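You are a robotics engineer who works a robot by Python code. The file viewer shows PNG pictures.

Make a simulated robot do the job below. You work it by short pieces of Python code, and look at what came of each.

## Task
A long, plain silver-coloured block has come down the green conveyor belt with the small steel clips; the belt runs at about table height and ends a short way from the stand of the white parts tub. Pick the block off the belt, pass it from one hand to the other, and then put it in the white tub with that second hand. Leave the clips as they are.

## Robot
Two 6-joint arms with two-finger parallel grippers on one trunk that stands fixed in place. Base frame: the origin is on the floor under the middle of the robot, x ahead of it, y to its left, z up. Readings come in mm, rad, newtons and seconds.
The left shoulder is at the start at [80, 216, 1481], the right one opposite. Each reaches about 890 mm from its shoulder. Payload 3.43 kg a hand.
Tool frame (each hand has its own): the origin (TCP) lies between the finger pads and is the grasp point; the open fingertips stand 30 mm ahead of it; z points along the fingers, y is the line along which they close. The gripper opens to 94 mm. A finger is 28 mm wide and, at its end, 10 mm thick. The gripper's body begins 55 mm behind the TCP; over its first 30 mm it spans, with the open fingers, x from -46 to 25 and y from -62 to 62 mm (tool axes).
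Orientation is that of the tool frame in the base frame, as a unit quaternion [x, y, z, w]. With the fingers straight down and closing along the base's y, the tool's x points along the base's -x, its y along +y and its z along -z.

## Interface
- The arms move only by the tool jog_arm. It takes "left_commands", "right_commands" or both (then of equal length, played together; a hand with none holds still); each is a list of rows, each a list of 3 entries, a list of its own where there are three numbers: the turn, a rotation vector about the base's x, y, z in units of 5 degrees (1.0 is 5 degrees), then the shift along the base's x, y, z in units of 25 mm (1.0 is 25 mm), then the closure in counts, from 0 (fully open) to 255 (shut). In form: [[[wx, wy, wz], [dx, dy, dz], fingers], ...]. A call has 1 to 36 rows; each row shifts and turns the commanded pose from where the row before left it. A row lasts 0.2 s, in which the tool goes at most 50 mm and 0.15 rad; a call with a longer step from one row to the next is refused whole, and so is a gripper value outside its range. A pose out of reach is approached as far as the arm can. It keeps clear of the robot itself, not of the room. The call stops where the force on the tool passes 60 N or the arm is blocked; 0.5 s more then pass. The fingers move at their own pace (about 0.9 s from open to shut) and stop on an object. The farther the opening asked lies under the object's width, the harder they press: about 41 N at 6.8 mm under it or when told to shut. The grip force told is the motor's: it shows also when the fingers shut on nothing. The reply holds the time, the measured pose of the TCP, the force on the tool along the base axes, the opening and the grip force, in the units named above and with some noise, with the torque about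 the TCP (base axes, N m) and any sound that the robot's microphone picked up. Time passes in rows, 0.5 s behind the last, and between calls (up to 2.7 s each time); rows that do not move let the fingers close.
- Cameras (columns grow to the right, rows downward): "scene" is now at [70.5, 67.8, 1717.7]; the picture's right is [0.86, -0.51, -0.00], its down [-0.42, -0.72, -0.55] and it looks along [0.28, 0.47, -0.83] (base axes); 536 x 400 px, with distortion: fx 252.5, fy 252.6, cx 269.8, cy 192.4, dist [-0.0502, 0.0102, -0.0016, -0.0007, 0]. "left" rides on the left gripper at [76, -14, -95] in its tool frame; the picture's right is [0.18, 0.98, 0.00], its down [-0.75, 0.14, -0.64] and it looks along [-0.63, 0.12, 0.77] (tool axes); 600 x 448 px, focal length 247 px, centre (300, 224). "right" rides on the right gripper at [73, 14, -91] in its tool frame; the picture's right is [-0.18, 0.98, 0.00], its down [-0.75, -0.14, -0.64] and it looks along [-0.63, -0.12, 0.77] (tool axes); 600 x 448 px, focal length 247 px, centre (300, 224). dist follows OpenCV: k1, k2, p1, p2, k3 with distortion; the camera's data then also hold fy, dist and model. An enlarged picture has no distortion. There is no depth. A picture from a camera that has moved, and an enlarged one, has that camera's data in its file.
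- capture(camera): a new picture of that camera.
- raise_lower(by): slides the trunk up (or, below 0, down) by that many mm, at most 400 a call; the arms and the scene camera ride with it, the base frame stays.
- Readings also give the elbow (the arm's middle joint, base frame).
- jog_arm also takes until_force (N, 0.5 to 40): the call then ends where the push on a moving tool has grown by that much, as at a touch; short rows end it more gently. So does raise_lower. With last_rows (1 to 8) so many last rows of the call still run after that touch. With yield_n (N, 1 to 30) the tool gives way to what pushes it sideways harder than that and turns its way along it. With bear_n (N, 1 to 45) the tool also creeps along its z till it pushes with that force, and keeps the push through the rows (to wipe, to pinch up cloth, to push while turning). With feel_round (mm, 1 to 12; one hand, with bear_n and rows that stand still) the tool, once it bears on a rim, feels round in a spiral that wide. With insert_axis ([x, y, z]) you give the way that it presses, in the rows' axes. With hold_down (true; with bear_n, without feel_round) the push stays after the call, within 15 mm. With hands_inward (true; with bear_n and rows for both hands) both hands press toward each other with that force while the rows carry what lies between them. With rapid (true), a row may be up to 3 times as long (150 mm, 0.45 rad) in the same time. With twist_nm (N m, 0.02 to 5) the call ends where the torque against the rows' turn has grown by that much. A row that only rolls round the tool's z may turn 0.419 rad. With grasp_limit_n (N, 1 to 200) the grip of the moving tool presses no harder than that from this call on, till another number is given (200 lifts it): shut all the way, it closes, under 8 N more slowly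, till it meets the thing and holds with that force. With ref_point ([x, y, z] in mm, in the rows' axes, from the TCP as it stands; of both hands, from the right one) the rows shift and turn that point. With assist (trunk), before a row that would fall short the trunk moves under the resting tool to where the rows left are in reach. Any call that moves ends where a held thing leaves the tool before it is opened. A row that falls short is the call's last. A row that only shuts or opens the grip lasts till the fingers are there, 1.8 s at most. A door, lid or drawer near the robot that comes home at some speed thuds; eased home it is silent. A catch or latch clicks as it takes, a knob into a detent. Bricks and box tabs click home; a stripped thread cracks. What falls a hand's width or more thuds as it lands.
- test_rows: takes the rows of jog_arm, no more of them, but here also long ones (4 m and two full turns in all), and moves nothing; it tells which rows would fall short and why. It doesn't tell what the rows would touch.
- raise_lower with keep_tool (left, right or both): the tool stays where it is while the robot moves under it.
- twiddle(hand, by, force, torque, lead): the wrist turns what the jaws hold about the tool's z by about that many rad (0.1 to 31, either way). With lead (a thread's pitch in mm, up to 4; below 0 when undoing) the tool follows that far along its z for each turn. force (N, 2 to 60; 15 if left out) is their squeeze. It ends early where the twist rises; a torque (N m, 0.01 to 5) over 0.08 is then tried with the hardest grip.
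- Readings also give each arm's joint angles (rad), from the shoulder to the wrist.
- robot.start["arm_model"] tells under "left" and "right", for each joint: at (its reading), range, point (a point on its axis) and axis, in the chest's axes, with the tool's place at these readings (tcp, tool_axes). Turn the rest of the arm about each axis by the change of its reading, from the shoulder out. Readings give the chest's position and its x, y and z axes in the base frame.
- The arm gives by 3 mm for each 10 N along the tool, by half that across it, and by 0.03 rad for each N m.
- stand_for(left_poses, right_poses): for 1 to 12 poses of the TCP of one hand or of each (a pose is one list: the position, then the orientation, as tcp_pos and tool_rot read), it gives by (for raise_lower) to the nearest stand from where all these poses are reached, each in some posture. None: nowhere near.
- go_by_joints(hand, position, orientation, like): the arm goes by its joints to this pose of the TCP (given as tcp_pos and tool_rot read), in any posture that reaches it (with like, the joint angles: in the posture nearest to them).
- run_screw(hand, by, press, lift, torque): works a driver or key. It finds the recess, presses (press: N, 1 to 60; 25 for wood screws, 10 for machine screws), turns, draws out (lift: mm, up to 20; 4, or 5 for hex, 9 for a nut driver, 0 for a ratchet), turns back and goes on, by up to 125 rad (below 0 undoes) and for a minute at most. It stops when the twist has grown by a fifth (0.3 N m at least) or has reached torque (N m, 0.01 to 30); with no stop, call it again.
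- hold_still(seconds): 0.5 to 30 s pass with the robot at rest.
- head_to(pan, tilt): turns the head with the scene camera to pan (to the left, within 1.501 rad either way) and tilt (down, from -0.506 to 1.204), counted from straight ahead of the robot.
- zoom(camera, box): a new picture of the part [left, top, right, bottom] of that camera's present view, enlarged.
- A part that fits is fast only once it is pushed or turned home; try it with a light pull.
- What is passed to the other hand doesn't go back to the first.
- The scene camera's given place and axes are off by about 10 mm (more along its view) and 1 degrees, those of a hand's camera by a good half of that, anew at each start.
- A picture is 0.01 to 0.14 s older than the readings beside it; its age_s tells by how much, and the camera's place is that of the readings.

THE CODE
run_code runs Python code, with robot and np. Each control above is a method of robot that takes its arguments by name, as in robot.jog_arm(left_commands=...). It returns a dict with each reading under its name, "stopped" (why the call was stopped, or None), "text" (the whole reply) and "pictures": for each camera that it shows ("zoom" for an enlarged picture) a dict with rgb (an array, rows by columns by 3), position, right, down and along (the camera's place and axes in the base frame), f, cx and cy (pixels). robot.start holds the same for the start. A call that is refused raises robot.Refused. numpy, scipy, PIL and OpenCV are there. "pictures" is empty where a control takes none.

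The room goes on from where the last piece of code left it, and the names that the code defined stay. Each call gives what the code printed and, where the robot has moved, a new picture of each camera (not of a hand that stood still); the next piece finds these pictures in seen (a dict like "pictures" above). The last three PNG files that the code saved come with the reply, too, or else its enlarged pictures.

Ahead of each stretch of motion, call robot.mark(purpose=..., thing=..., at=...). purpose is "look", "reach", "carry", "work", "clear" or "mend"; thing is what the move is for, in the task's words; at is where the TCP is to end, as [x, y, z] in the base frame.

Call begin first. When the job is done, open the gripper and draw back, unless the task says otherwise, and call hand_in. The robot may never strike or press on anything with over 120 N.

Request:
begin()

```text
The code runs in /workdir/runs/start0.
clock: 0.0
left_tcp_pos: [682.2, 216.6, 1169.5]
left_tool_rot: [0.001, 1.0, -0.001, 0.0]
left_wrist_force: [-0.1, 1.0, 0.1]
left_wrist_torque: [-0.01, 0.0, 0.0]
left_gripper_width: 94.4
left_grasp_force: 0.0
left_joint angles: [0.0, 0.864, 0.0, 1.147, 0.0, -2.011, -0.002]
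left_elbow: [379.5, 216.0, 1274.5]
right_tcp_pos: [682.1, -215.3, 1162.1]
right_tool_rot: [-0.001, 1.0, 0.0, 0.001]
right_wrist_force: [0.5, 0.5, -0.5]
right_wrist_torque: [-0.02, 0.04, -0.02]
right_gripper_width: 93.9
right_grasp_force: 0.1
right_joint angles: [0.0, 0.853, 0.0, 1.141, 0.0, -1.995, -0.002]
right_elbow: [378.0, -215.5, 1269.3]
trunk travel left (down, up): [-812.0, 28.0]
chest position: [0.7, 0.6, 1481.0]
chest axes: [[1.0, 0.0, -0.0004], [0.0, 1.0, 0.0], [0.0004, 0.0, 1.0]]
head pan, tilt: [1.038, 0.988]
at 0 s; pictures: scene, right, left
```

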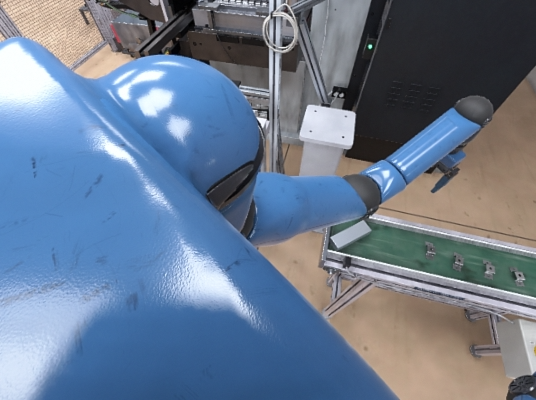

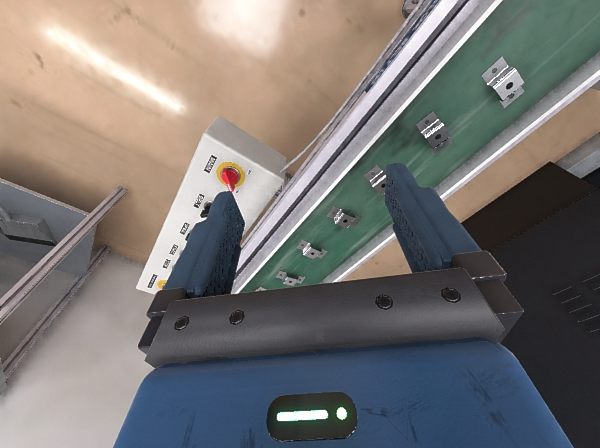

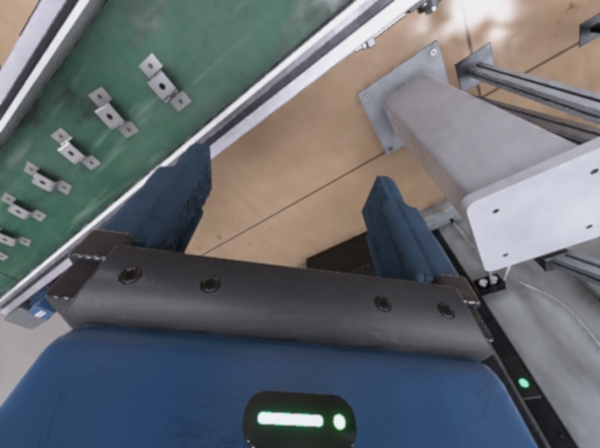

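```python
import pprint
s=robot.start
for k,v in s.items():
    if k not in('pictures','text'): print(k,v)
for k,p in s['pictures'].items():
    print(k,{a:b for a,b in p.items() if a!='rgb'})
z=robot.zoom(camera='scene',box=[300,190,420,280])
print(z['text'])
print({a:b for a,b in z['pictures']['zoom'].items() if a!='rgb'})
z0=z['pictures']['zoom']
z=robot.zoom(camera='scene',box=[260,60,420,180])
```

```text
stopped None
clock 0.0
left_tcp_pos [682.2, 216.6, 1169.5]
left_tool_rot [0.001, 1.0, -0.001, 0.0]
left_wrist_force [-0.1, 1.0, 0.1]
left_wrist_torque [-0.01, 0.0, 0.0]
left_gripper_width 94.4
left_grasp_force 0.0
left_joint angles [0.0, 0.864, 0.0, 1.147, 0.0, -2.011, -0.002]
left_elbow [379.5, 216.0, 1274.5]
right_tcp_pos [682.1, -215.3, 1162.1]
right_tool_rot [-0.001, 1.0, 0.0, 0.001]
right_wrist_force [0.5, 0.5, -0.5]
right_wrist_torque [-0.02, 0.04, -0.02]
right_gripper_width 93.9
right_grasp_force 0.1
right_joint angles [0.0, 0.853, 0.0, 1.141, 0.0, -1.995, -0.002]
right_elbow [378.0, -215.5, 1269.3]
trunk travel left (down, up) [-812.0, 28.0]
chest position [0.7, 0.6, 1481.0]
chest axes [[1.0, 0.0, -0.0004], [0.0, 1.0, 0.0], [0.0004, 0.0, 1.0]]
head pan, tilt [1.038, 0.988]
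arm_model {'left': {'at': [0.0, 0.86394, 0.0, 1.14703, -0.00087, -2.0101, -0.00209], 'range': [[-1.8675, 1.8675], [-1.15192, 2.16421], [0.0, 0.0], [0.03491, 2.56563], [-2.86234, 2.86234], [-2.00713, 2.00713], [-3.00197, 3.00197]], 'point': [[79.4, 215.6, 102.1], [79.5, 215.6, 0.2], [162.2, 215.6, -70.3], [379.2, 215.6, -206.9], [486.9, 215.6, -197.0], [682.2, 215.6, -104.9], [682.3, 215.7, -174.9]], 'axis': [[-0.0004, 0.0, 1.0], [0.0, -1.0, 0.0], [0.0, 0.0, 0.0], [0.0, -1.0, 0.0], [-0.9045, 0.0, -0.4265], [0.0003, -1.0, -0.0007], [-0.0014, -0.0007, 1.0]], 'slides': [False, False, False, False, False, False, False], 'tcp': [682.5, 215.8, -309.9], 'tool_axes': [[-1.0, 0.0017, -0.0014], [0.0017, 1.0, 0.0007], [0.0014, 0.0007, -1.0]]}, 'right': {'at': [0.0, 0.85364, 0.0, 1.14197, -0.00052, -1.99543, -0.0014], 'range': [[-1.8675, 1.8675], [-1.15192, 2.16421], [0.0, 0.0], [0.03491, 2.56563], [-2.86234, 2.86234], [-2.00713, 2.00713], [-3.00197, 3.00197]], 'point': [[79.4, -215.6, 102.1], [79.5, -215.6, 0.2], [161.4, -215.6, -71.2], [377.0, -215.7, -210.0], [484.9, -215.7, -201.8], [681.6, -215.7, -112.7], [681.6, -215.7, -182.7]], 'axis': [[0.0004, 0.0, -1.0], [-0.0001, -1.0, 0.0], [0.0, 0.0, 0.0], [-0.0001, -1.0, 0.0], [0.911, -0.0001, 0.4124], [-0.0003, -1.0, 0.0004], [0.0005, -0.0004, -1.0]], 'slides': [False, False, False, False, False, False, False], 'tcp': [681.7, -215.8, -317.7], 'tool_axes': [[-1.0, -0.0011, -0.0005], [-0.0011, 1.0, -0.0004], [0.0005, -0.0004, -1.0]]}}
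scene {'position': array([  70.5,   67.8, 1717.7]), 'right': array([ 8.616e-01, -5.076e-01, -3.000e-04]), 'down': array([-0.424 , -0.7194, -0.5503]), 'along': array([ 0.2791,  0.4742, -0.835 ]), 'f': 252.5, 'cx': 269.8, 'cy': 192.4, 'fy': 252.6, 'dist': array([-0.0502,  0.0102, -0.0016, -0.0007,  0.    ]), 'model': 'radial', 'age_s': 0.028}
right {'position': array([ 609.7, -201.4, 1252. ]), 'right': array([ 1.828e-01,  9.831e-01, -4.000e-04]), 'down': array([ 0.7546, -0.1401,  0.6411]), 'along': array([ 0.6302, -0.1174, -0.7675]), 'f': 247.1, 'cx': 300.0, 'cy': 224.0, 'age_s': 0.034}
left {'position': array([ 605.7,  202.1, 1266. ]), 'right': array([-0.1839,  0.9829,  0.0017]), 'down': array([0.7519, 0.1396, 0.6443]), 'along': array([ 0.6331,  0.1198, -0.7648]), 'f': 247.1, 'cx': 300.0, 'cy': 224.0, 'age_s': 0.03}
4.28 times; it has an f, cx and cy of its own
{'position': array([  70.5,   67.8, 1717.7]), 'right': array([ 8.616e-01, -5.076e-01, -3.000e-04]), 'down': array([-0.424 , -0.7194, -0.5503]), 'along': array([ 0.2791,  0.4742, -0.835 ]), 'f': 1081.2, 'cx': -126.5, 'cy': 10.0, 'age_s': 0.028}
at 0 s; pictures: 002_zoom.png, 003_zoom.png
```

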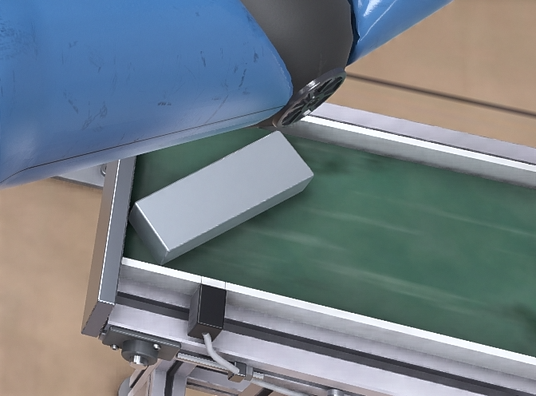

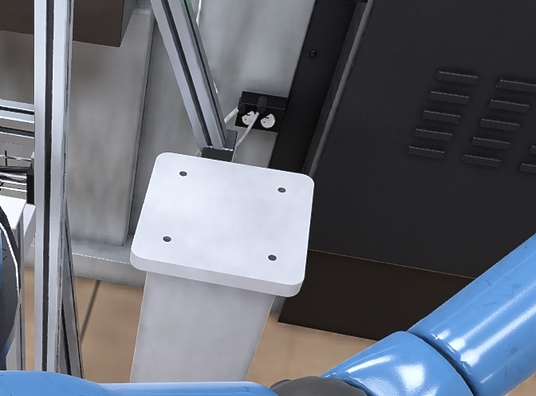

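```python
z=robot.zoom(camera='scene',box=[130,0,330,150])
z=robot.zoom(camera='scene',box=[336,250,536,400])
z=robot.zoom(camera='right',box=[0,130,240,400])
```

```text
at 0 s; pictures: 004_zoom.png, 005_zoom.png, 006_zoom.png
```

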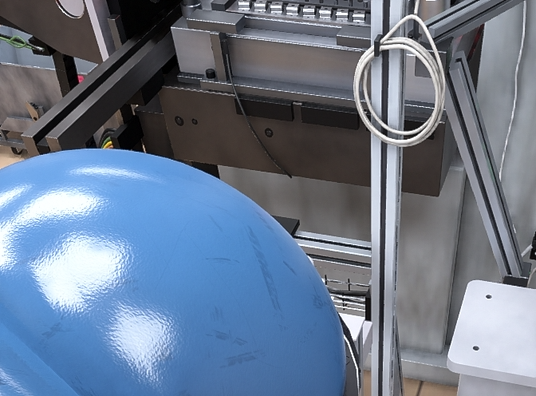

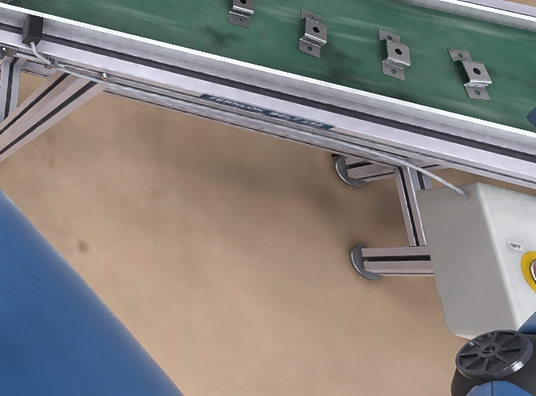

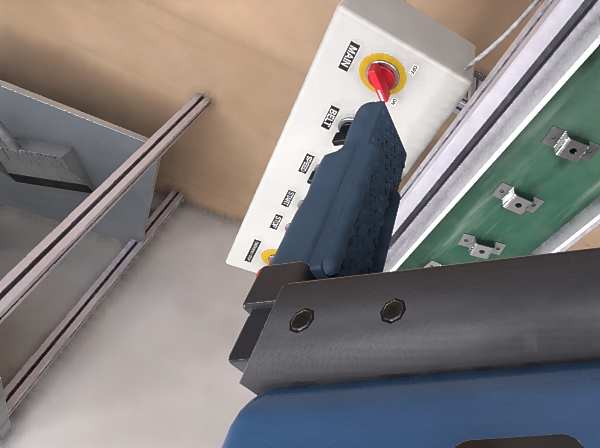

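```python
sc0=robot.start['pictures']['scene']; L0=robot.start['pictures']['left']; R0=robot.start['pictures']['right']
zb0=robot.zoom(camera='scene',box=[310,205,399,272])['pictures']['zoom']
zc0=robot.zoom(camera='scene',box=[416,215,536,305])['pictures']['zoom']
robot.mark(purpose='look',thing='white parts tub',at=[682,-215,1162])
r=robot.head_to(pan=-0.4,tilt=0.95)
print(r['text'])
```

```text
clock: 2.0
left_tcp_pos: [682.2, 216.6, 1169.5]
left_tool_rot: [0.001, 1.0, -0.001, 0.0]
left_wrist_force: [-0.5, -0.6, 0.0]
left_wrist_torque: [0.01, 0.0, 0.01]
left_gripper_width: 94.4
left_grasp_force: 0.1
left_joint angles: [0.0, 0.864, 0.0, 1.147, 0.0, -2.011, -0.002]
left_elbow: [379.5, 216.0, 1274.5]
right_tcp_pos: [682.1, -215.3, 1162.1]
right_tool_rot: [-0.001, 1.0, 0.0, 0.001]
right_wrist_force: [0.5, 0.1, 0.6]
right_wrist_torque: [-0.01, -0.01, 0.01]
right_gripper_width: 93.9
right_grasp_force: 0.1
right_joint angles: [0.0, 0.853, 0.0, 1.141, 0.0, -1.995, -0.002]
right_elbow: [378.0, -215.5, 1269.3]
trunk travel left (down, up): [-812.0, 28.0]
chest position: [0.7, 0.6, 1481.0]
chest axes: [[1.0, 0.0, -0.0003], [0.0, 1.0, 0.0], [0.0003, 0.0, 1.0]]
head pan, tilt: [-0.401, 0.951]
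at 2 s; pictures: scene, 007_zoom.png, 008_zoom.png
```

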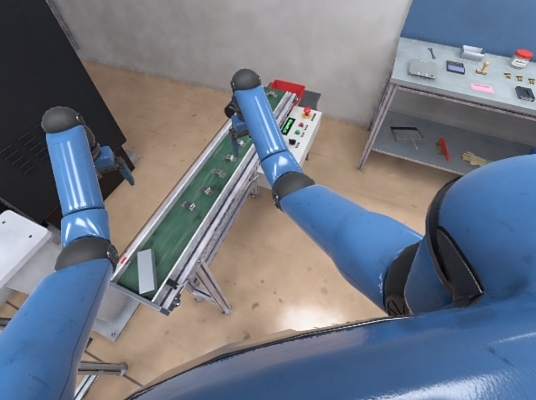

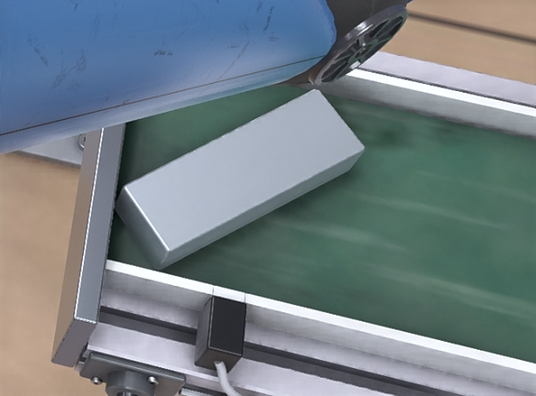

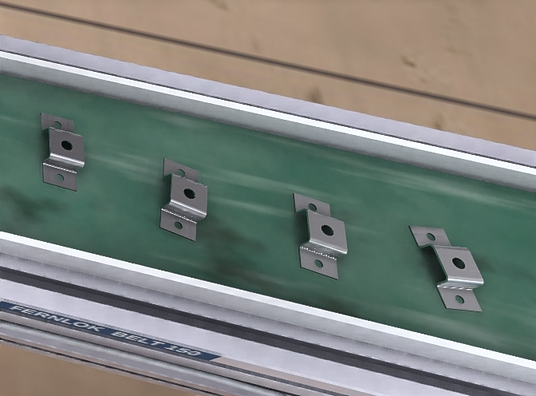

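```python
sc1=seen['scene']
print({a:b for a,b in sc1.items() if a!='rgb'})
zb1=robot.zoom(camera='scene',box=[100,238,189,305])['pictures']['zoom']
z=robot.zoom(camera='scene',box=[0,280,160,400])
zc1=robot.zoom(camera='scene',box=[160,140,270,222])['pictures']['zoom']
from PIL import Image
Image.fromarray(sc0['rgb'][70:170,220:320]).resize((700,700),Image.BICUBIC).save('a.png')
```

```text
{'position': array([ 105.5,  -31.8, 1720.7]), 'right': array([-3.903e-01, -9.207e-01,  1.000e-04]), 'down': array([-0.7495,  0.3177, -0.5807]), 'along': array([ 0.5346, -0.2268, -0.8141]), 'f': 252.5, 'cx': 269.8, 'cy': 192.4, 'fy': 252.6, 'dist': array([-0.0502,  0.0102, -0.0016, -0.0007,  0.    ]), 'model': 'radial', 'age_s': 0.047}
at 2 s; pictures: a.png
```

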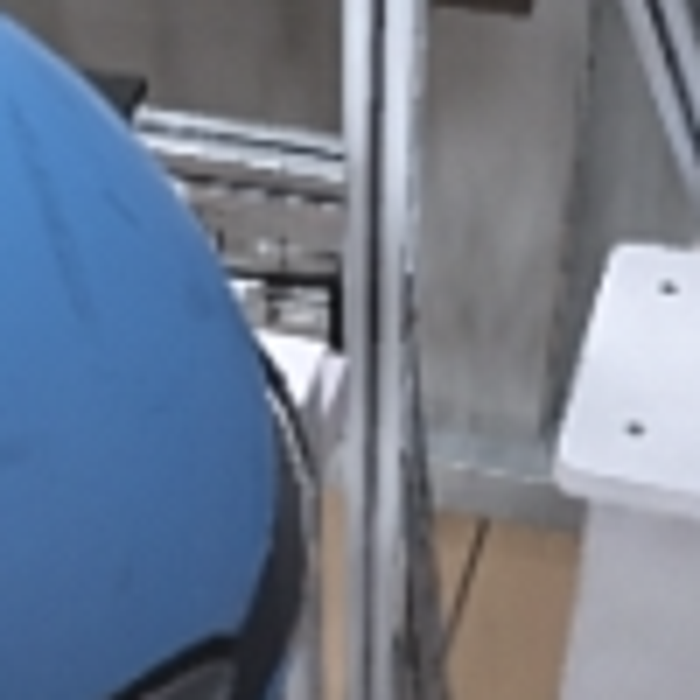

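```python
Image.fromarray(zb1['rgb']).resize((1072,800),Image.BICUBIC).save('b.png')
Image.fromarray(z['pictures']['zoom']['rgb']).save('c.png')
Image.fromarray(zc1['rgb']).save('d.png')
print(zb0['rgb'].shape,zb1['rgb'].shape,zc0['rgb'].shape,zc1['rgb'].shape)
```

```text
(396, 536, 3) (396, 536, 3) (396, 536, 3) (396, 536, 3)
at 2 s; pictures: b.png, c.png, d.png
```

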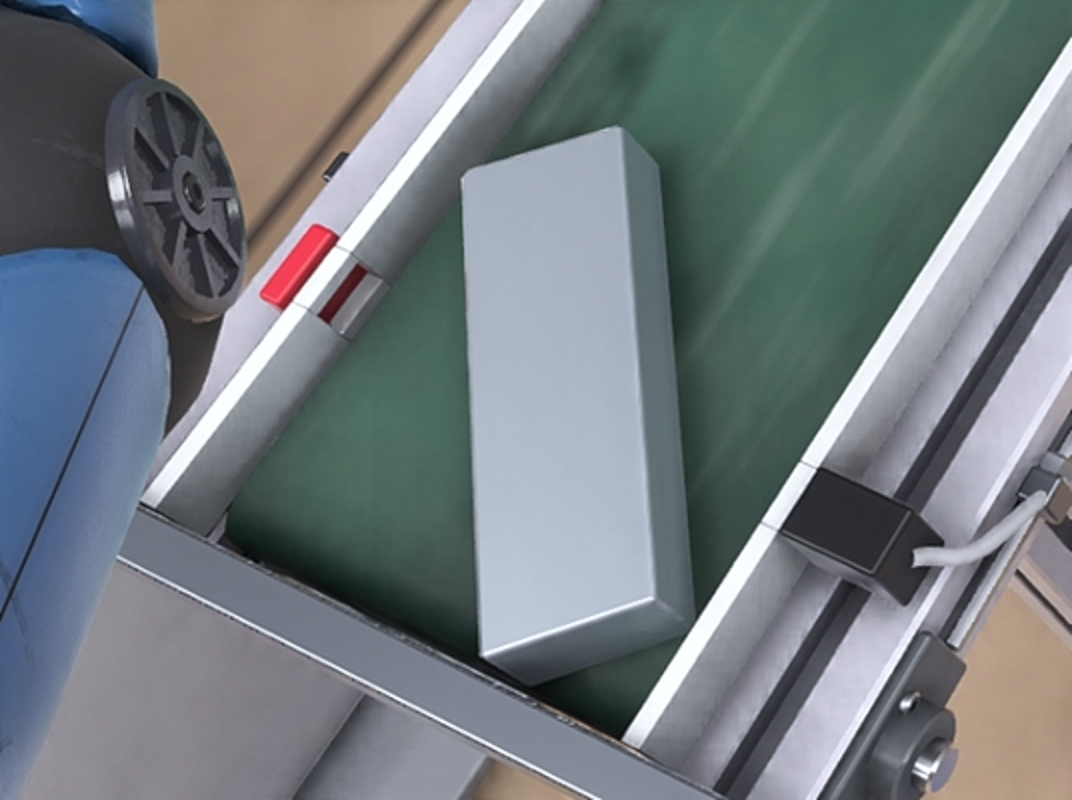

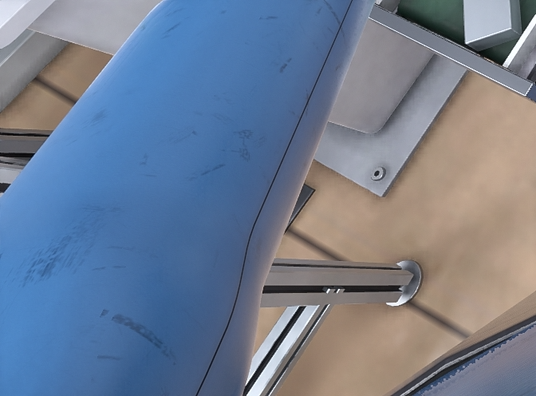

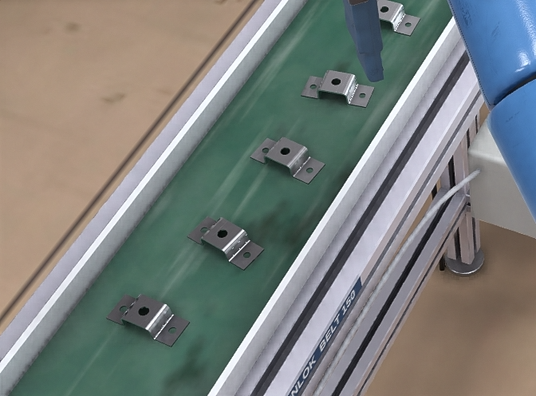

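```python
import cv2
from scipy.spatial.transform import Rotation as Rot
def ray(p,u,v):
    if 'dist' in p:
        K=np.array([[p['f'],0,p['cx']],[0,p.get('fy',p['f']),p['cy']],[0,0,1.]])
        x,y=cv2.undistortPoints(np.array([[[u,v]]],float),K,np.array(p['dist']))[0,0]
    else: x,y=(u-p['cx'])/p['f'],(v-p['cy'])/p['f']
    d=p['along']+x*p['right']+y*p['down']
    return np.array(p['position'],float),d/np.linalg.norm(d)
def onz(p,u,v,z):
    o,d=ray(p,u,v); return o+d*(z-o[2])/d[2]
def tri(*obs):
    A=np.zeros((3,3));b=np.zeros(3);rs=[ray(*o) for o in obs]
    for o,d in rs:
        M=np.eye(3)-np.outer(d,d);A+=M;b+=M@o
    X=np.linalg.solve(A,b)
    return X.round(1),[round(float(np.linalg.norm(np.cross(X-o,d))),1) for o,d in rs]
def proj(p,X):
    d=np.array(X,float)-p['position'];c=np.array([d@p['right'],d@p['down'],d@p['along']])
    if 'dist' in p:
        K=np.array([[p['f'],0,p['cx']],[0,p.get('fy',p['f']),p['cy']],[0,0,1.]])
        return cv2.projectPoints(c[None],np.zeros(3),np.zeros(3),K,np.array(p['dist']))[0][0,0]
    return np.array([p['cx']+p['f']*c[0]/c[2],p['cy']+p['f']*c[1]/c[2]])
np.set_printoptions(suppress=True,precision=3,linewidth=160)
print('clip1',tri((zc0,66,145),(zc1,143,311),(L0,163,87)), tri((zc0,66,145),(zc1,143,311)))
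print('clip2',tri((zc0,189,193),(zc1,222,233),(L0,109,117)))
print('clip1 fl',tri((zc0,57,124),(zc1,123,309),(L0,180,101)),tri((zc0,60,178),(zc1,171,330),(L0,151,66)))
print('clip2 fl',tri((zc0,180,172),(zc1,204,231),(L0,128,129)),tri((zc0,178,225),(zc1,246,255),(L0,100,97)))
for X in [tri((zc0,66,145),(zc1,143,311),(L0,163,87))[0],tri((zc0,189,193),(zc1,222,233),(L0,109,117))[0]]: print(proj(R0,X))
for a,b in [((124,186),(481/2,655/2)),((168,251),(654/2,597/2)),((365,148),(621/2,126/2)),((317,89),(463/2,173/2)),((162,270),(696/2,630/2))]:
    print('blk',tri((zb0,*a),(zb1,*b)))
print('foot',onz(sc1,123,368,0),'ped base',onz(sc1,115,341,0))
print('ped holes',tri((sc0,315,112),(L0,596,171)),tri((sc0,310,131),(L0,496,211)),tri((sc0,341,137),(L0,505,254)),tri((sc0,344,117),(L0,589,228)))
```

```text
clip1 (array([702.3,  47.4, 911.5]), [5.9, 3.7, 4.9]) (array([691.4,  48.3, 922.7]), [4.2, 4.2])
clip2 (array([752.2, -29.5, 914.3]), [5.8, 2.9, 5.1])
clip1 fl (array([718.3,  63. , 901.6]), [5.8, 3.4, 5.2]) (array([683.9,  31.2, 900.1]), [6.1, 4.4, 4.6])
clip2 fl (array([770.3, -15.9, 902.4]), [5.1, 2.6, 4.8]) (array([732.9, -42.7, 900.8]), [5.7, 3.5, 4.9])
[522.582  68.095]
[446.678 124.011]
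blk (array([421.5, 256.8, 934.9]), [4.9, 4.9])
blk (array([419. , 213.2, 933.9]), [5.0, 5.0])
blk (array([561.7, 204.9, 929.2]), [4.7, 4.7])
blk (array([563.4, 248.5, 930.7]), [5.1, 5.1])
blk (array([411.4, 207.5, 924.5]), [3.5, 3.5])
foot [422.551 747.405   0.   ] ped base [583.692 779.215   0.   ]
ped holes (array([731.6, 776.3, 903.3]), [40.4, 40.4]) (array([1082.5, 1168. ,  383.1]), [18.9, 18.9]) (array([833.8, 643.8, 913. ]), [51.2, 51.2]) (array([ 751.2,  624.2, 1021.5]), [5.6, 5.6])
at 2 s; pictures: none, as the robot has not moved
```

```python
zl0=robot.zoom(camera='left',box=[0,40,214,200])['pictures']['zoom']
zr0=robot.zoom(camera='right',box=[340,45,554,205])['pictures']['zoom']
zl0b=robot.zoom(camera='left',box=[330,0,600,280])['pictures']['zoom']
```

```text
at 2 s; pictures: 014_zoom.png, 015_zoom.png, 016_zoom.png
```

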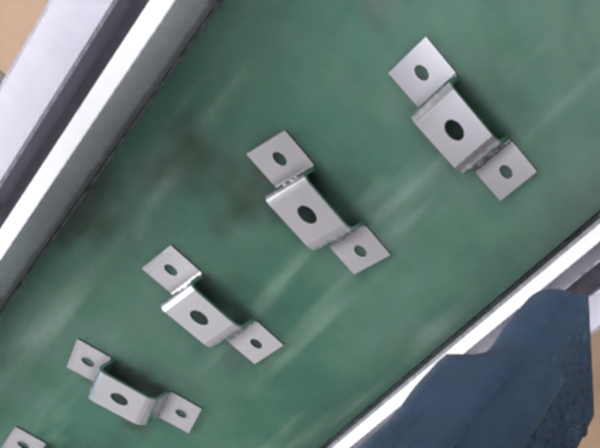

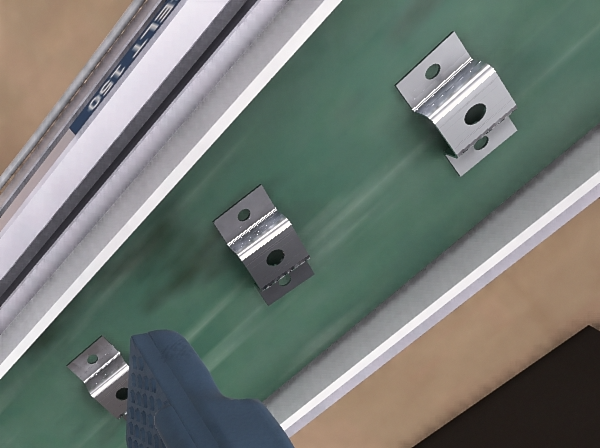

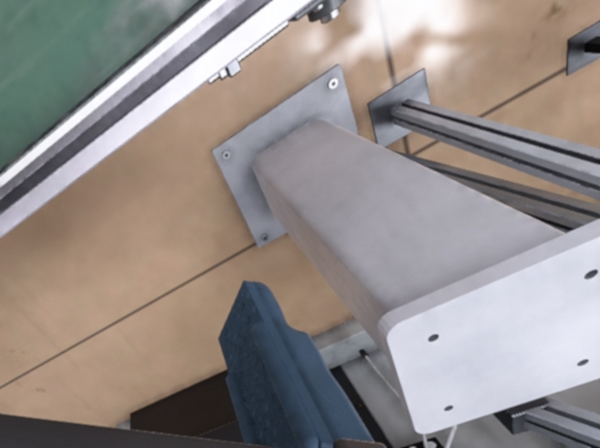

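```python
from scipy.optimize import least_squares
def corr(p,e):
    B=np.array([p['right'],p['down'],p['along']]).T
    U,_,Vt=np.linalg.svd(B);B=U@Vt
    B2=B@Rot.from_rotvec(e[3:6]).as_matrix()
    q=dict(p);q['position']=p['position']+B@e[:3];q['right'],q['down'],q['along']=B2.T
    return q
S,L,R='scene','left','right'
obs={
'c1t':[(S,zc0,66,145),(S,zc1,143,311),(L,zl0,454,130),(R,zr0,476,113)],
'c1a':[(S,zc0,60,178),(S,zc1,171,330),(L,zl0,421,72),(R,zr0,433,71)],
'c1b':[(S,zc0,57,124),(S,zc1,124,309),(L,zl0,506,171),(R,zr0,481,142)],
'c2t':[(S,zc0,189,193),(S,zc1,222,233),(L,zl0,307,214),(R,zr0,276,257)],
'c2a':[(S,zc0,178,225),(S,zc1,246,255),(L,zl0,279,158),(R,zr0,244,215)],
'c2b':[(S,zc0,181,172),(S,zc1,205,231),(L,zl0,360,251),(R,zr0,284,279)],
'c3t':[(S,zc0,327,230),(S,zc1,285,151),(L,zl0,199,317)],
'c3a':[(S,zc0,319,263),(S,zc1,308,170),(L,zl0,171,269),(R,zr0,93,358)],
'c3b':[(S,zc0,312,206),(L,zl0,256,343)],
'c4t':[(S,zc0,458,262),(S,zc1,336,81),(L,zl0,119,399)],
'c4a':[(S,zc0,461,299),(S,zc1,362,95),(L,zl0,88,361)],
'c4b':[(S,zc0,430,237),(S,zc1,314,86),(L,zl0,180,412)],
'p1':[(S,sc0,341.2,137),(L,zl0b,433,338)],
'p2':[(S,sc0,309.6,131.7),(L,zl0b,591,274)],
'p3':[(S,sc0,344.2,117),(L,zl0b,448,408)],
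'p4':[(S,sc0,314.6,112.2),(L,zl0b,583,362)],
'bolt':[(S,z['pictures']['zoom'],378,173),(L,zl0b,333,84)],
'b1':[(S,zb0,124,186),(S,zb1,481/2,655/2)],
'b2':[(S,zb0,168,251),(S,zb1,654/2,597/2)],
'b3':[(S,zb0,365,148),(S,zb1,621/2,126/2)],
'b4':[(S,zb0,317,89),(S,zb1,463/2,173/2)],
}
def bundle(obs,extra=None):
    names=list(obs);X0=np.array([tri(*[o[1:] for o in obs[n]])[0] for n in names])
    ci={S:0,L:1,R:2}
    sig=np.array([[6,6,10,.011,.011,.011],[3.5,3.5,5,.006,.006,.006],[3.5,3.5,5,.006,.006,.006]])
    def f(v):
        E=v[:18].reshape(3,6)*sig;X=v[18:].reshape(-1,3);res=list(v[:18])
        for n,x in zip(names,X):
            for c,p,u,w in obs[n]:
                res+=list((proj(corr(p,E[ci[c]]),x)-[u,w])/p['f']/0.0015)
        if extra: res+=extra(dict(zip(names,X)))
        return np.array(res)
    so=least_squares(f,np.r_[np.zeros(18),X0.ravel()],loss='soft_l1')
    E=so.x[:18].reshape(3,6)*sig
    return {c:E[i] for c,i in ci.items()},dict(zip(names,so.x[18:].reshape(-1,3))),so
fl=['c1a','c1b','c2a','c2b','c3a','c3b','c4a','c4b']
def ex(X):
    m=np.mean([X[k][2] for k in fl]);m2=np.mean([X[k][2] for k in('b1','b2','b3','b4')]);m3=np.mean([X[k][2] for k in('p1','p2','p3','p4')])
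    return [(X[k][2]-m)/.5 for k in fl]+[(X[k][2]-m2)/.5 for k in('b1','b2','b3','b4')]+[(X[k][2]-m3)/.5 for k in('p1','p2','p3','p4')]+[(X['bolt'][2]-20)/10]
E,X,so=bundle(obs,ex)
print(E,so.cost)
for k in X:print(k,X[k])
print(np.abs(so.fun).max())
c0,c1=corr(zb0,E[S]),corr(zb1,E[S])
zb=np.mean([X[k][2] for k in fl])-1.5
print('belt',zb)
print(onz(c0,162,270,zb),onz(c0,114,207,zb),onz(c0,352,170,zb),onz(c1,696/2,630/2,zb),onz(c1,530/2,687/2,zb),onz(c1,660/2,165/2,zb))
for h in (35,40,45,50):
    print(h,[onz(c0,*a,zb+h)[:2] for a in((168,251),(124,186),(365,148),(317,89))],[onz(c1,a[0]/2,a[1]/2,zb+h)[:2] for a in((654,597),(481,655),(621,126),(463,173))])
```

```text
{'scene': array([ 3.772,  6.662, -5.438,  0.012,  0.004, -0.002]), 'left': array([ 4.822,  1.224,  5.903, -0.003, -0.006, -0.005]), 'right': array([ -6.929,  -1.369, -14.316,   0.001,  -0.   ,  -0.003])} 15.11661218553997
c1t [711.858  44.184 905.992]
c1a [693.781  27.636 893.28 ]
c1b [729.922  60.214 892.956]
c2t [764.518 -34.072 905.945]
c2a [744.427 -47.991 893.216]
c2b [784.789 -20.96  892.855]
c3t [ 833.792 -109.377  905.254]
c3a [ 814.312 -123.951  893.132]
c3b [852.751 -93.98  893.084]
c4t [ 898.632 -176.798  905.842]
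c4a [ 884.339 -196.897  892.952]
c4b [ 912.353 -157.616  892.998]
p1 [841.769 663.432 850.591]
p2 [725.968 776.69  850.708]
p3 [955.269 776.203 850.626]
p4 [839.479 889.863 850.752]
bolt [626.852 763.875  20.765]
b1 [433.542 258.477 917.048]
b2 [430.558 213.481 917.047]
b3 [574.875 204.006 917.043]
b4 [577.64  249.082 917.044]
2.8631043125436144
belt 891.5590817476054
[431.327 210.862 891.559] [431.59  256.981 891.559] [573.648 201.802 891.559] [427.544 211.774 891.559] [429.977 256.119 891.559] [572.096 201.96  891.559]
35 [array([426.19 , 211.557]), array([429.525, 256.071]), array([569.007, 202.458]), array([571.536, 246.858])] [array([426.677, 210.651]), array([429.333, 255.035]), array([569.083, 201.054]), array([572.005, 245.731])]
40 [array([423.938, 210.59 ]), array([427.252, 254.824]), array([565.853, 201.549]), array([568.366, 245.669])] [array([424.597, 209.125]), array([427.237, 253.23 ]), array([566.107, 199.588]), array([569.011, 243.984])]
45 [array([421.685, 209.624]), array([424.979, 253.577]), array([562.699, 200.64 ]), array([565.196, 244.48 ])] [array([422.517, 207.599]), array([425.141, 251.424]), array([563.132, 198.123]), array([566.017, 242.238])]
50 [array([419.433, 208.658]), array([422.705, 252.33 ]), array([559.545, 199.732]), array([562.026, 243.291])] [array([420.437, 206.073]), array([423.044, 249.619]), array([560.156, 196.657]), array([563.023, 240.491])]
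at 2 s; pictures: none, as the robot has not moved
```

```python
cl=corr(zl0b,E[L]);cs0=corr(sc0,E[S]);cs1=corr(sc1,E[S])
print('postA',onz(cl,400,110,5),'postB',onz(cl,595,45,5))
zf=corr(z['pictures']['zoom'],E[S])
print('foot',onz(zf,405,283,5))
for zz in (800,900,1000,1100): print(zz,'white',onz(cs0,266,119,zz),onz(cs0,263,127,zz))
ft=onz(zf,405,283,5)
for zz in (0,300,600,700,800,900,1000): print(zz,proj(cs0,[ft[0],ft[1],zz]),proj(cs1,[ft[0],ft[1],zz]),proj(zf,[ft[0],ft[1],zz]))
print('rails inner bottom far',onz(c1,230/2,520/2,zb),onz(c1,600/2,5/2,zb))
for h in (20,25,30):
    print(h,'far top',onz(c1,160/2,505/2,zb+h),onz(c1,545/2,2/2,zb+h),'near top',onz(c1,622/2,738/2,zb+h),onz(c1,1070/2,42/2,zb+h),onz(c0,106,261,zb+h),'stop',onz(c1,140/2,503/2,zb+h),onz(c1,725/2,797/2,zb+h))
AM=robot.start['arm_model']
def fk(hand,q,chest=1481.,allp=False):
    m=AM[hand];Rm=np.eye(3);t=np.zeros(3);pts=[]
    for i in range(7):
        a=np.array(m['axis'][i]);p=np.array(m['point'][i]);pts.append(Rm@p+t)
        if i==2: continue
        Ri=Rot.from_rotvec(a/np.linalg.norm(a)*(q[i]-m['at'][i])).as_matrix()
        t=t+Rm@(p-Ri@p);Rm=Rm@Ri
    off=np.array([0.5,0.6,chest-1.5])
    P=Rm@np.array(m['tcp'])+t+off;A=Rm@np.array(m['tool_axes']).T
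    return (P,A,np.array(pts)+off) if allp else (P,A)
def ik(hand,P,A,q0,chest=1481.):
    m=AM[hand];idx=[0,1,3,4,5,6];lo=np.array(m['range'])[idx,0];hi=np.array(m['range'])[idx,1]
    def full(v):
        q=np.zeros(7);q[idx]=v;return q
    def f(v):
        p,a=fk(hand,full(v),chest);return np.r_[p-P,200*Rot.from_matrix(a@A.T).as_rotvec()]
    so=least_squares(f,np.clip(np.array(q0)[idx],lo+1e-4,hi-1e-4),bounds=(lo,hi))
    return full(so.x),float(np.linalg.norm(so.fun))
DOWN=np.diag([-1.,1,-1])
def Rz(d):return Rot.from_euler('z',d,degrees=True).as_matrix()
def Ry(d):return Rot.from_euler('y',d,degrees=True).as_matrix()
def Rx(d):return Rot.from_euler('x',d,degrees=True).as_matrix()
for ch in (1400,1360,1330,1300):
  for x in (475,525):
    print(ch,x,ik('right',np.array([x,230,928]),Rz(-3.7)@DOWN,AM['right']['at'],ch))
print(robot.stand_for(right_poses=[[475,231,928]+list(Rot.from_matrix(Rz(-3.7)@DOWN).as_quat())])['text'])
```

```text
postA [646.985 979.478   5.   ] postB [ 433.908 1365.808    5.   ]
foot [424.705 733.156   5.   ]
800 white [ 617.592 1021.727  800.   ] [571.368 973.847 800.   ]
900 white [557.914 916.867 900.   ] [516.722 874.2   900.   ]
1000 white [ 498.237  812.007 1000.   ] [ 462.077  774.553 1000.   ]
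1100 white [ 438.559  707.148 1100.   ] [ 407.431  674.906 1100.   ]
0 [263.901 237.728] [122.71 369.24] [406.315 283.006]
300 [263.159 218.333] [ 92.811 368.122] [311.018 282.55 ]
600 [262.145 191.727] [ 47.563 366.33 ] [164.676 281.85 ]
700 [261.72  180.534] [ 26.762 365.534] [ 96.769 281.525]
800 [261.237 167.783] [  1.491 364.655] [ 14.102 281.129]
900 [260.684 153.136] [-30.095 363.794] [-88.723 280.637]
1000 [260.044 136.155] [-71.336 363.272] [-220.105  280.008]
rails inner bottom far [510.109 329.666 891.559] [634.795 212.067 891.559]
20 far top [512.091 338.683 911.559] [629.519 221.805 911.559] near top [399.01  228.082 911.559] [552.52   74.293 911.559] [398.002 227.938 911.559] stop [514.85  343.794 911.559] [373.402 205.022 911.559]
25 far top [509.522 336.395 916.559] [626.225 220.239 916.559] near top [397.139 226.477 916.559] [549.702  73.637 916.559] [395.966 226.889 916.559] stop [512.265 341.474 916.559] [371.69  203.559 916.559]
30 far top [506.953 334.106 921.559] [622.932 218.672 921.559] near top [395.269 224.871 921.559] [546.884  72.981 921.559] [393.93  225.839 921.559] stop [509.679 339.154 921.559] [369.977 202.096 921.559]
1400 475 (array([-0.845,  0.76 ,  0.   ,  0.837,  0.   , -1.597,  0.91 ]), 2.058567553824288e-13)
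1400 525 (array([-0.786,  1.022,  0.   ,  0.32 ,  0.   , -1.342,  0.85 ]), 9.864183693574735e-13)
1360 475 (array([-0.845,  0.756,  0.   ,  0.97 ,  0.   , -1.726,  0.91 ]), 1.3425863051584051e-11)
1360 525 (array([-0.786,  0.925,  0.   ,  0.644,  0.   , -1.57 ,  0.85 ]), 9.466964784143637e-12)
1330 475 (array([-0.845,  0.765,  0.   ,  1.046,  0.   , -1.812,  0.91 ]), 6.925161618134489e-13)
1330 525 (array([-0.786,  0.914,  0.   ,  0.761,  0.   , -1.675,  0.85 ]), 2.1623043938812288e-13)
1300 475 (array([-0.845,  0.783,  0.   ,  1.108,  0.   , -1.891,  0.91 ]), 6.100724586076399e-13)
1300 525 (array([-0.786,  0.919,  0.   ,  0.845,  0.   , -1.764,  0.85 ]), 3.563018423212491e-13)
by: None
at 2 s; pictures: scene
```

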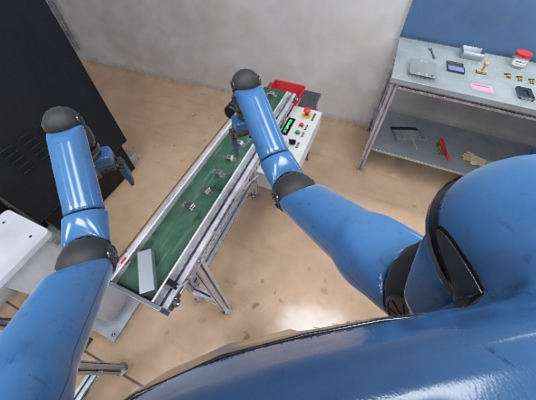

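```python
def pose(P,A): return [float(v) for v in P]+[float(v) for v in Rot.from_matrix(A).as_quat()]
def sf(hand,*ps):
    r=robot.stand_for(**{hand+'_poses':[pose(*p) for p in ps]});return r.get('by',r['text'])
for P in ([475,231,928],[525,228,928],[500,150,928],[500,100,928],[500,0,928],[500,-100,928]):
    print(P,sf('right',(P,Rz(-3.7)@DOWN)),sf('left',(P,Rz(-3.7)@DOWN)))
P0=np.array(r['right_tcp_pos'])
t=robot.test_rows(right_commands=[[[0,0,0],list((np.array([500,230,1050])-P0)/25/12),0]]*12)
print(t['text'])
```

```text
[475, 231, 928] None 0.0
[525, 228, 928] None -100.0
[500, 150, 928] -100.0 0.0
[500, 100, 928] -100.0 -100.0
[500, 0, 928] -100.0 -100.0
[500, -100, 928] -100.0 -100.0
right hand would fall short: row 2, 4, 12 (row 2: joint 5 at its end (1 is at the shoulder); short by 41.0 mm and 0.0 rad; no clear posture reaches the last pose from here; it does with the tool turned by [0.524, 0.0, 0.0] rad about the base axes; with assist the robot looks for a place from which the rows are in reach)
at 2 s; pictures: scene
```

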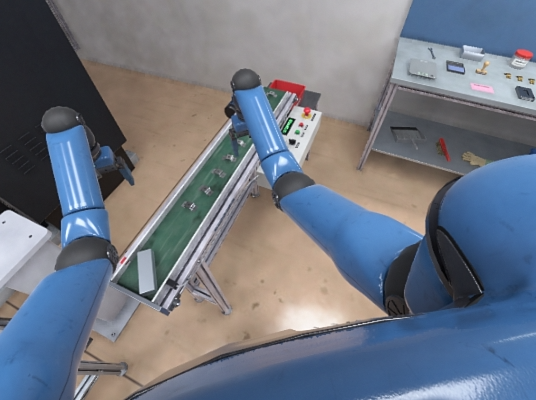

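```python
from scipy.spatial.transform import Slerp, RotationSpline
from scipy.interpolate import PchipInterpolator
last=r
def cur(hand): return np.array(last[hand+'_tcp_pos'],float),Rot.from_quat(last[hand+'_tool_rot']).as_matrix()
def path(way,n=None,vmax=42.,wmax=0.125):
    Ps=np.array([w[0] for w in way],float);Rs=Rot.from_matrix(np.array([w[1] for w in way]))
    d=[max(np.linalg.norm(Ps[i+1]-Ps[i])/vmax,(Rs[i+1]*Rs[i].inv()).magnitude()/wmax,1e-3) for i in range(len(Ps)-1)]
    s=np.r_[0,np.cumsum(d)]
    if n is None: n=int(np.ceil(s[-1]))+3
    fp=PchipInterpolator(s,Ps);fr=Slerp(s,Rs)
    ss=np.linspace(0,s[-1],400);pp=fp(ss);rr=fr(ss)
    dd=np.maximum(np.linalg.norm(np.diff(pp,axis=0),axis=1)/vmax,(rr[1:]*rr[:-1].inv()).magnitude()/wmax)+1e-9
    cs=np.r_[0,np.cumsum(dd)]
    k=np.arange(n);w=np.minimum(1,np.minimum(k+1,n-k)/3.);u=np.r_[0,np.cumsum(w)]/w.sum()
    sv=np.clip(np.interp(u*cs[-1],cs,ss),0,s[-1])
    return [(p,a) for p,a in zip(fp(sv),fr(sv).as_matrix())]
def rows(ps,g):
    n=len(ps)-1;g=[g]*n if np.isscalar(g) else g
    return [[[float(v) for v in np.degrees(Rot.from_matrix(ps[i+1][1]@ps[i][1].T).as_rotvec())/5],[float(v) for v in (ps[i+1][0]-ps[i][0])/25],int(g[i])] for i in range(n)]
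def chk(hand,ps,chest=None,q=None,step=2):
    q=last[hand+'_joint angles'] if q is None else q;chest=chest or last['chest position'][2]
    for i,(P,A) in enumerate(ps):
        q,e=ik(hand,P,A,q,chest)
        if i%step==0 or i==len(ps)-1 or e>2: print(i,P.round(),q.round(2),round(e,1),'elbow',fk(hand,q,chest,True)[2][3].round())
    return q
def show(r):
    global last;last=r
    print('stopped',r['stopped'],'clock',r['clock'],'chest',r['chest position'])
    for h in('left','right'):print(h,r[h+'_tcp_pos'],r[h+'_tool_rot'],'F',r[h+'_wrist_force'],'T',r[h+'_wrist_torque'],'w',r[h+'_gripper_width'],'g',r[h+'_grasp_force'],'q',r[h+'_joint angles'])
AL=Rz(85)@Ry(-32)@DOWN;PL=np.array([530,570,1250.])
ps=path([cur('left'),(PL,AL)])
chk('left',ps)
print(robot.test_rows(left_commands=rows(ps,0))['text'])
def handcam(hand,P,A):
    if hand=='left': o,r_,d,a=[76,-14,-95],[.18,.98,0],[-.75,.14,-.64],[-.63,.12,.77]
    else: o,r_,d,a=[73,14,-91],[-.18,.98,0],[-.75,-.14,-.64],[-.63,-.12,.77]
    return dict(position=P+A@o,right=A@r_,down=A@d,along=A@a,f=247.1,cx=300,cy=224)
hc=handcam('left',PL,AL)
for X_ in ([425,733,1000],[250,750,1050],[200,600,1050],[300,900,1050]):print(X_,proj(hc,X_))
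print(proj(cs0,PL))
```

```text
0 [ 682.  217. 1170.] [ 0.    0.86  0.    1.15  0.   -2.01 -0.  ] 1.4 elbow [ 379.  217. 1272.]
1 [ 679.  225. 1171.] [ 0.01  0.85  0.    1.18 -0.01 -2.01  0.02] 4.1 elbow [ 376.  220. 1268.]
2 [ 671.  242. 1175.] [ 0.03  0.82  0.    1.25 -0.03 -2.01  0.05] 8.8 elbow [ 369.  226. 1258.]
3 [ 660.  267. 1181.] [ 0.07  0.77  0.    1.34 -0.07 -2.01  0.1 ] 14.2 elbow [ 358.  235. 1245.]
4 [ 650.  292. 1187.] [ 0.1   0.73  0.    1.43 -0.11 -2.01  0.15] 17.7 elbow [ 348.  243. 1234.]
5 [ 639.  318. 1192.] [ 0.13  0.7   0.    1.5  -0.15 -2.01  0.2 ] 19.7 elbow [ 338.  251. 1225.]
6 [ 628.  343. 1198.] [ 0.17  0.67  0.    1.57 -0.19 -2.01  0.24] 20.6 elbow [ 330.  258. 1218.]
7 [ 617.  368. 1204.] [ 0.2   0.65  0.    1.62 -0.23 -2.01  0.29] 20.4 elbow [ 324.  266. 1214.]
8 [ 606.  393. 1210.] [ 0.24  0.64  0.    1.66 -0.27 -2.01  0.33] 19.3 elbow [ 318.  274. 1210.]
9 [ 595.  419. 1216.] [ 0.28  0.63  0.    1.69 -0.31 -2.01  0.38] 17.5 elbow [ 314.  282. 1208.]
10 [ 584.  444. 1221.] [ 0.31  0.63  0.    1.71 -0.34 -2.01  0.42] 15.1 elbow [ 311.  291. 1208.]
11 [ 573.  469. 1227.] [ 0.35  0.63  0.    1.72 -0.38 -2.01  0.47] 12.0 elbow [ 309.  300. 1209.]
12 [ 563.  494. 1233.] [ 0.39  0.64  0.    1.72 -0.41 -2.01  0.52] 8.5 elbow [ 307.  310. 1211.]
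13 [ 552.  520. 1238.] [ 0.43  0.65  0.    1.72 -0.44 -2.01  0.57] 4.6 elbow [ 306.  320. 1214.]
14 [ 541.  545. 1244.] [ 0.47  0.67  0.    1.71 -0.47 -2.01  0.62] 0.2 elbow [ 306.  331. 1218.]
16 [ 530.  570. 1250.] [ 0.51  0.68  0.    1.69 -0.5  -1.98  0.68] 0.0 elbow [ 304.  341. 1221.]
left hand would fall short: row 1, 2, 3, 4, 5, 6, 7, 8, 9, 10, 12 (row 1: joint 5 at its end (1 is at the shoulder); short by 5.0 mm and 0.017 rad; another posture of the arm reaches the last pose; with assist the robot looks for a place from which the rows are in reach)
[425, 733, 1000] [380.004 104.424]
[250, 750, 1050] [490.899 155.056]
[200, 600, 1050] [673.513  68.419]
[300, 900, 1050] [409.229 193.804]
[313.895  95.679]
at 2 s; pictures: scene
```

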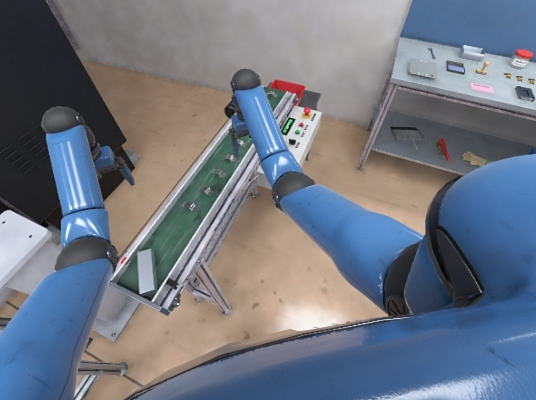

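```python
def jway(hand,q0,q1,chest=None,m=8):
    chest=chest or last['chest position'][2]
    return [fk(hand,np.array(q0)+(np.array(q1)-np.array(q0))*t,chest) for t in np.linspace(0,1,m+1)[1:]]
AL=Rz(92)@Ry(-30)@DOWN;PL=np.array([535,610,1235.])
qL,e=ik('left',PL,AL,[.5,.7,0,1.6,-.5,-1.9,.7]);print(qL,e)
ps=path([cur('left')]+jway('left',last['left_joint angles'],qL))
chk('left',ps)
print(robot.test_rows(left_commands=rows(ps,0))['text'])
hc=handcam('left',PL,AL)
for X_ in ([425,733,1000],[250,750,1050],[200,600,1050],[300,900,1050]):print(X_,proj(hc,X_))
print(proj(cs0,PL))
```

```text
[ 0.566  0.75   0.     1.507 -0.479 -1.932  0.794] 3.238686464211533e-13
0 [ 682.  217. 1170.] [ 0.    0.86  0.    1.15  0.   -2.01 -0.  ] 1.4 elbow [ 379.  217. 1272.]
2 [ 682.  245. 1172.] [ 0.04  0.85  0.    1.18 -0.03 -2.01  0.05] 0.3 elbow [ 377.  228. 1270.]
4 [ 680.  303. 1179.] [ 0.11  0.84  0.    1.22 -0.1  -1.99  0.16] 0.0 elbow [ 373.  250. 1266.]
6 [ 670.  360. 1186.] [ 0.19  0.83  0.    1.27 -0.16 -1.98  0.26] 0.0 elbow [ 366.  271. 1261.]
8 [ 654.  415. 1194.] [ 0.26  0.81  0.    1.32 -0.22 -1.97  0.37] 0.0 elbow [ 358.  292. 1257.]
10 [ 632.  469. 1203.] [ 0.34  0.8   0.    1.36 -0.29 -1.96  0.48] 0.0 elbow [ 348.  311. 1253.]
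12 [ 605.  520. 1213.] [ 0.42  0.78  0.    1.41 -0.35 -1.95  0.58] 0.0 elbow [ 337.  330. 1248.]
14 [ 573.  567. 1224.] [ 0.49  0.77  0.    1.46 -0.42 -1.94  0.69] 0.0 elbow [ 325.  347. 1244.]
16 [ 542.  603. 1233.] [ 0.55  0.75  0.    1.5  -0.47 -1.93  0.78] 0.0 elbow [ 314.  361. 1241.]
17 [ 535.  610. 1235.] [ 0.57  0.75  0.    1.51 -0.48 -1.93  0.79] 0.0 elbow [ 311.  363. 1240.]
every row is in reach
[425, 733, 1000] [377.179 103.658]
[250, 750, 1050] [483.292 165.673]
[200, 600, 1050] [671.157  88.101]
[300, 900, 1050] [395.642 201.864]
[307.034  92.699]
at 2 s; pictures: scene
```

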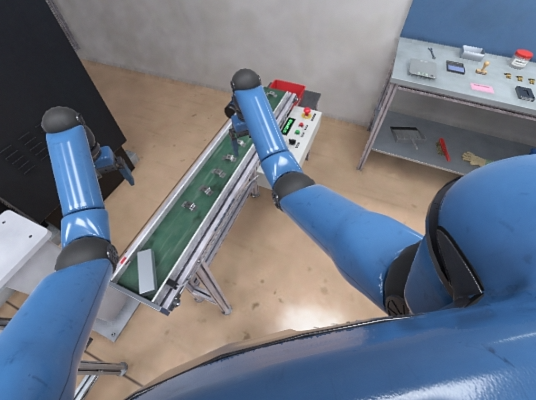

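```python
robot.mark(purpose='look',thing='white parts tub',at=list(PL))
show(robot.jog_arm(left_commands=rows(ps,0)))
```

```text
stopped None clock 5.7 chest [0.6, 0.7, 1481.0]
left [535.8, 610.2, 1236.1] [0.696, -0.67, -0.187, -0.179] F [-0.3, 0.3, 0.4] T [0.0, 0.0, -0.03] w 94.4 g 0.1 q [0.565, 0.75, 0.0, 1.506, -0.482, -1.934, 0.796]
right [681.8, -215.2, 1162.1] [-0.001, 1.0, 0.0, 0.001] F [1.2, -0.2, 1.3] T [-0.01, 0.01, 0.0] w 93.9 g 0.1 q [0.0, 0.853, 0.0, 1.143, 0.0, -1.997, -0.002]
at 6 s; pictures: scene, left
```

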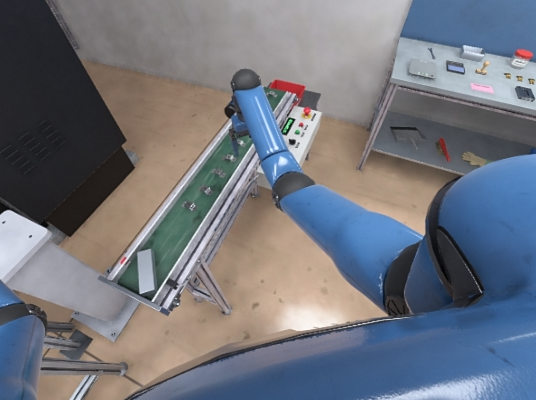

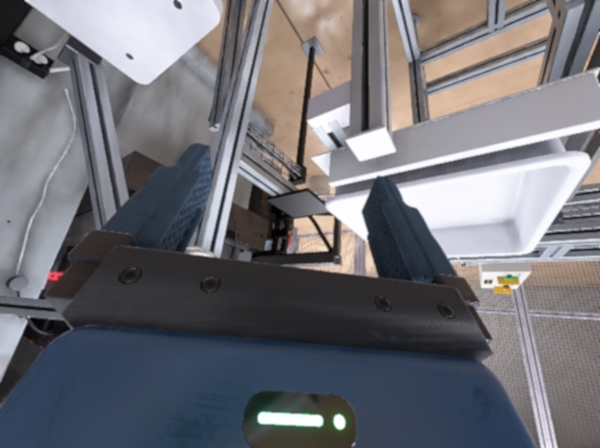

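```python
L1=seen['left'];sc2=seen['scene']
print({a:b for a,b in L1.items() if a!='rgb'})
zl1=robot.zoom(camera='left',box=[290,50,600,282])['pictures']['zoom']
zl1b=robot.zoom(camera='left',box=[290,80,450,230])['pictures']['zoom']
zl1c=robot.zoom(camera='left',box=[60,0,340,200])['pictures']['zoom']
Image.fromarray(zl1['rgb']).resize((1200,896),Image.BICUBIC).save('a.png')
Image.fromarray(zl1b['rgb']).save('b.png')
Image.fromarray(L1['rgb'][::-1,::-1]).resize((1200,896),Image.BICUBIC).save('c.png')
print(zl1['rgb'].shape,zl1b['rgb'].shape)
```

```text
{'position': array([ 552.8,  497.4, 1280.4]), 'right': array([-0.976, -0.198, -0.091]), 'down': array([-0.153,  0.326,  0.933]), 'along': array([-0.155,  0.925, -0.348]), 'f': 247.1, 'cx': 300.0, 'cy': 224.0, 'age_s': 0.05}
(448, 600, 3) (448, 600, 3)
at 6 s; pictures: a.png, b.png, c.png
```

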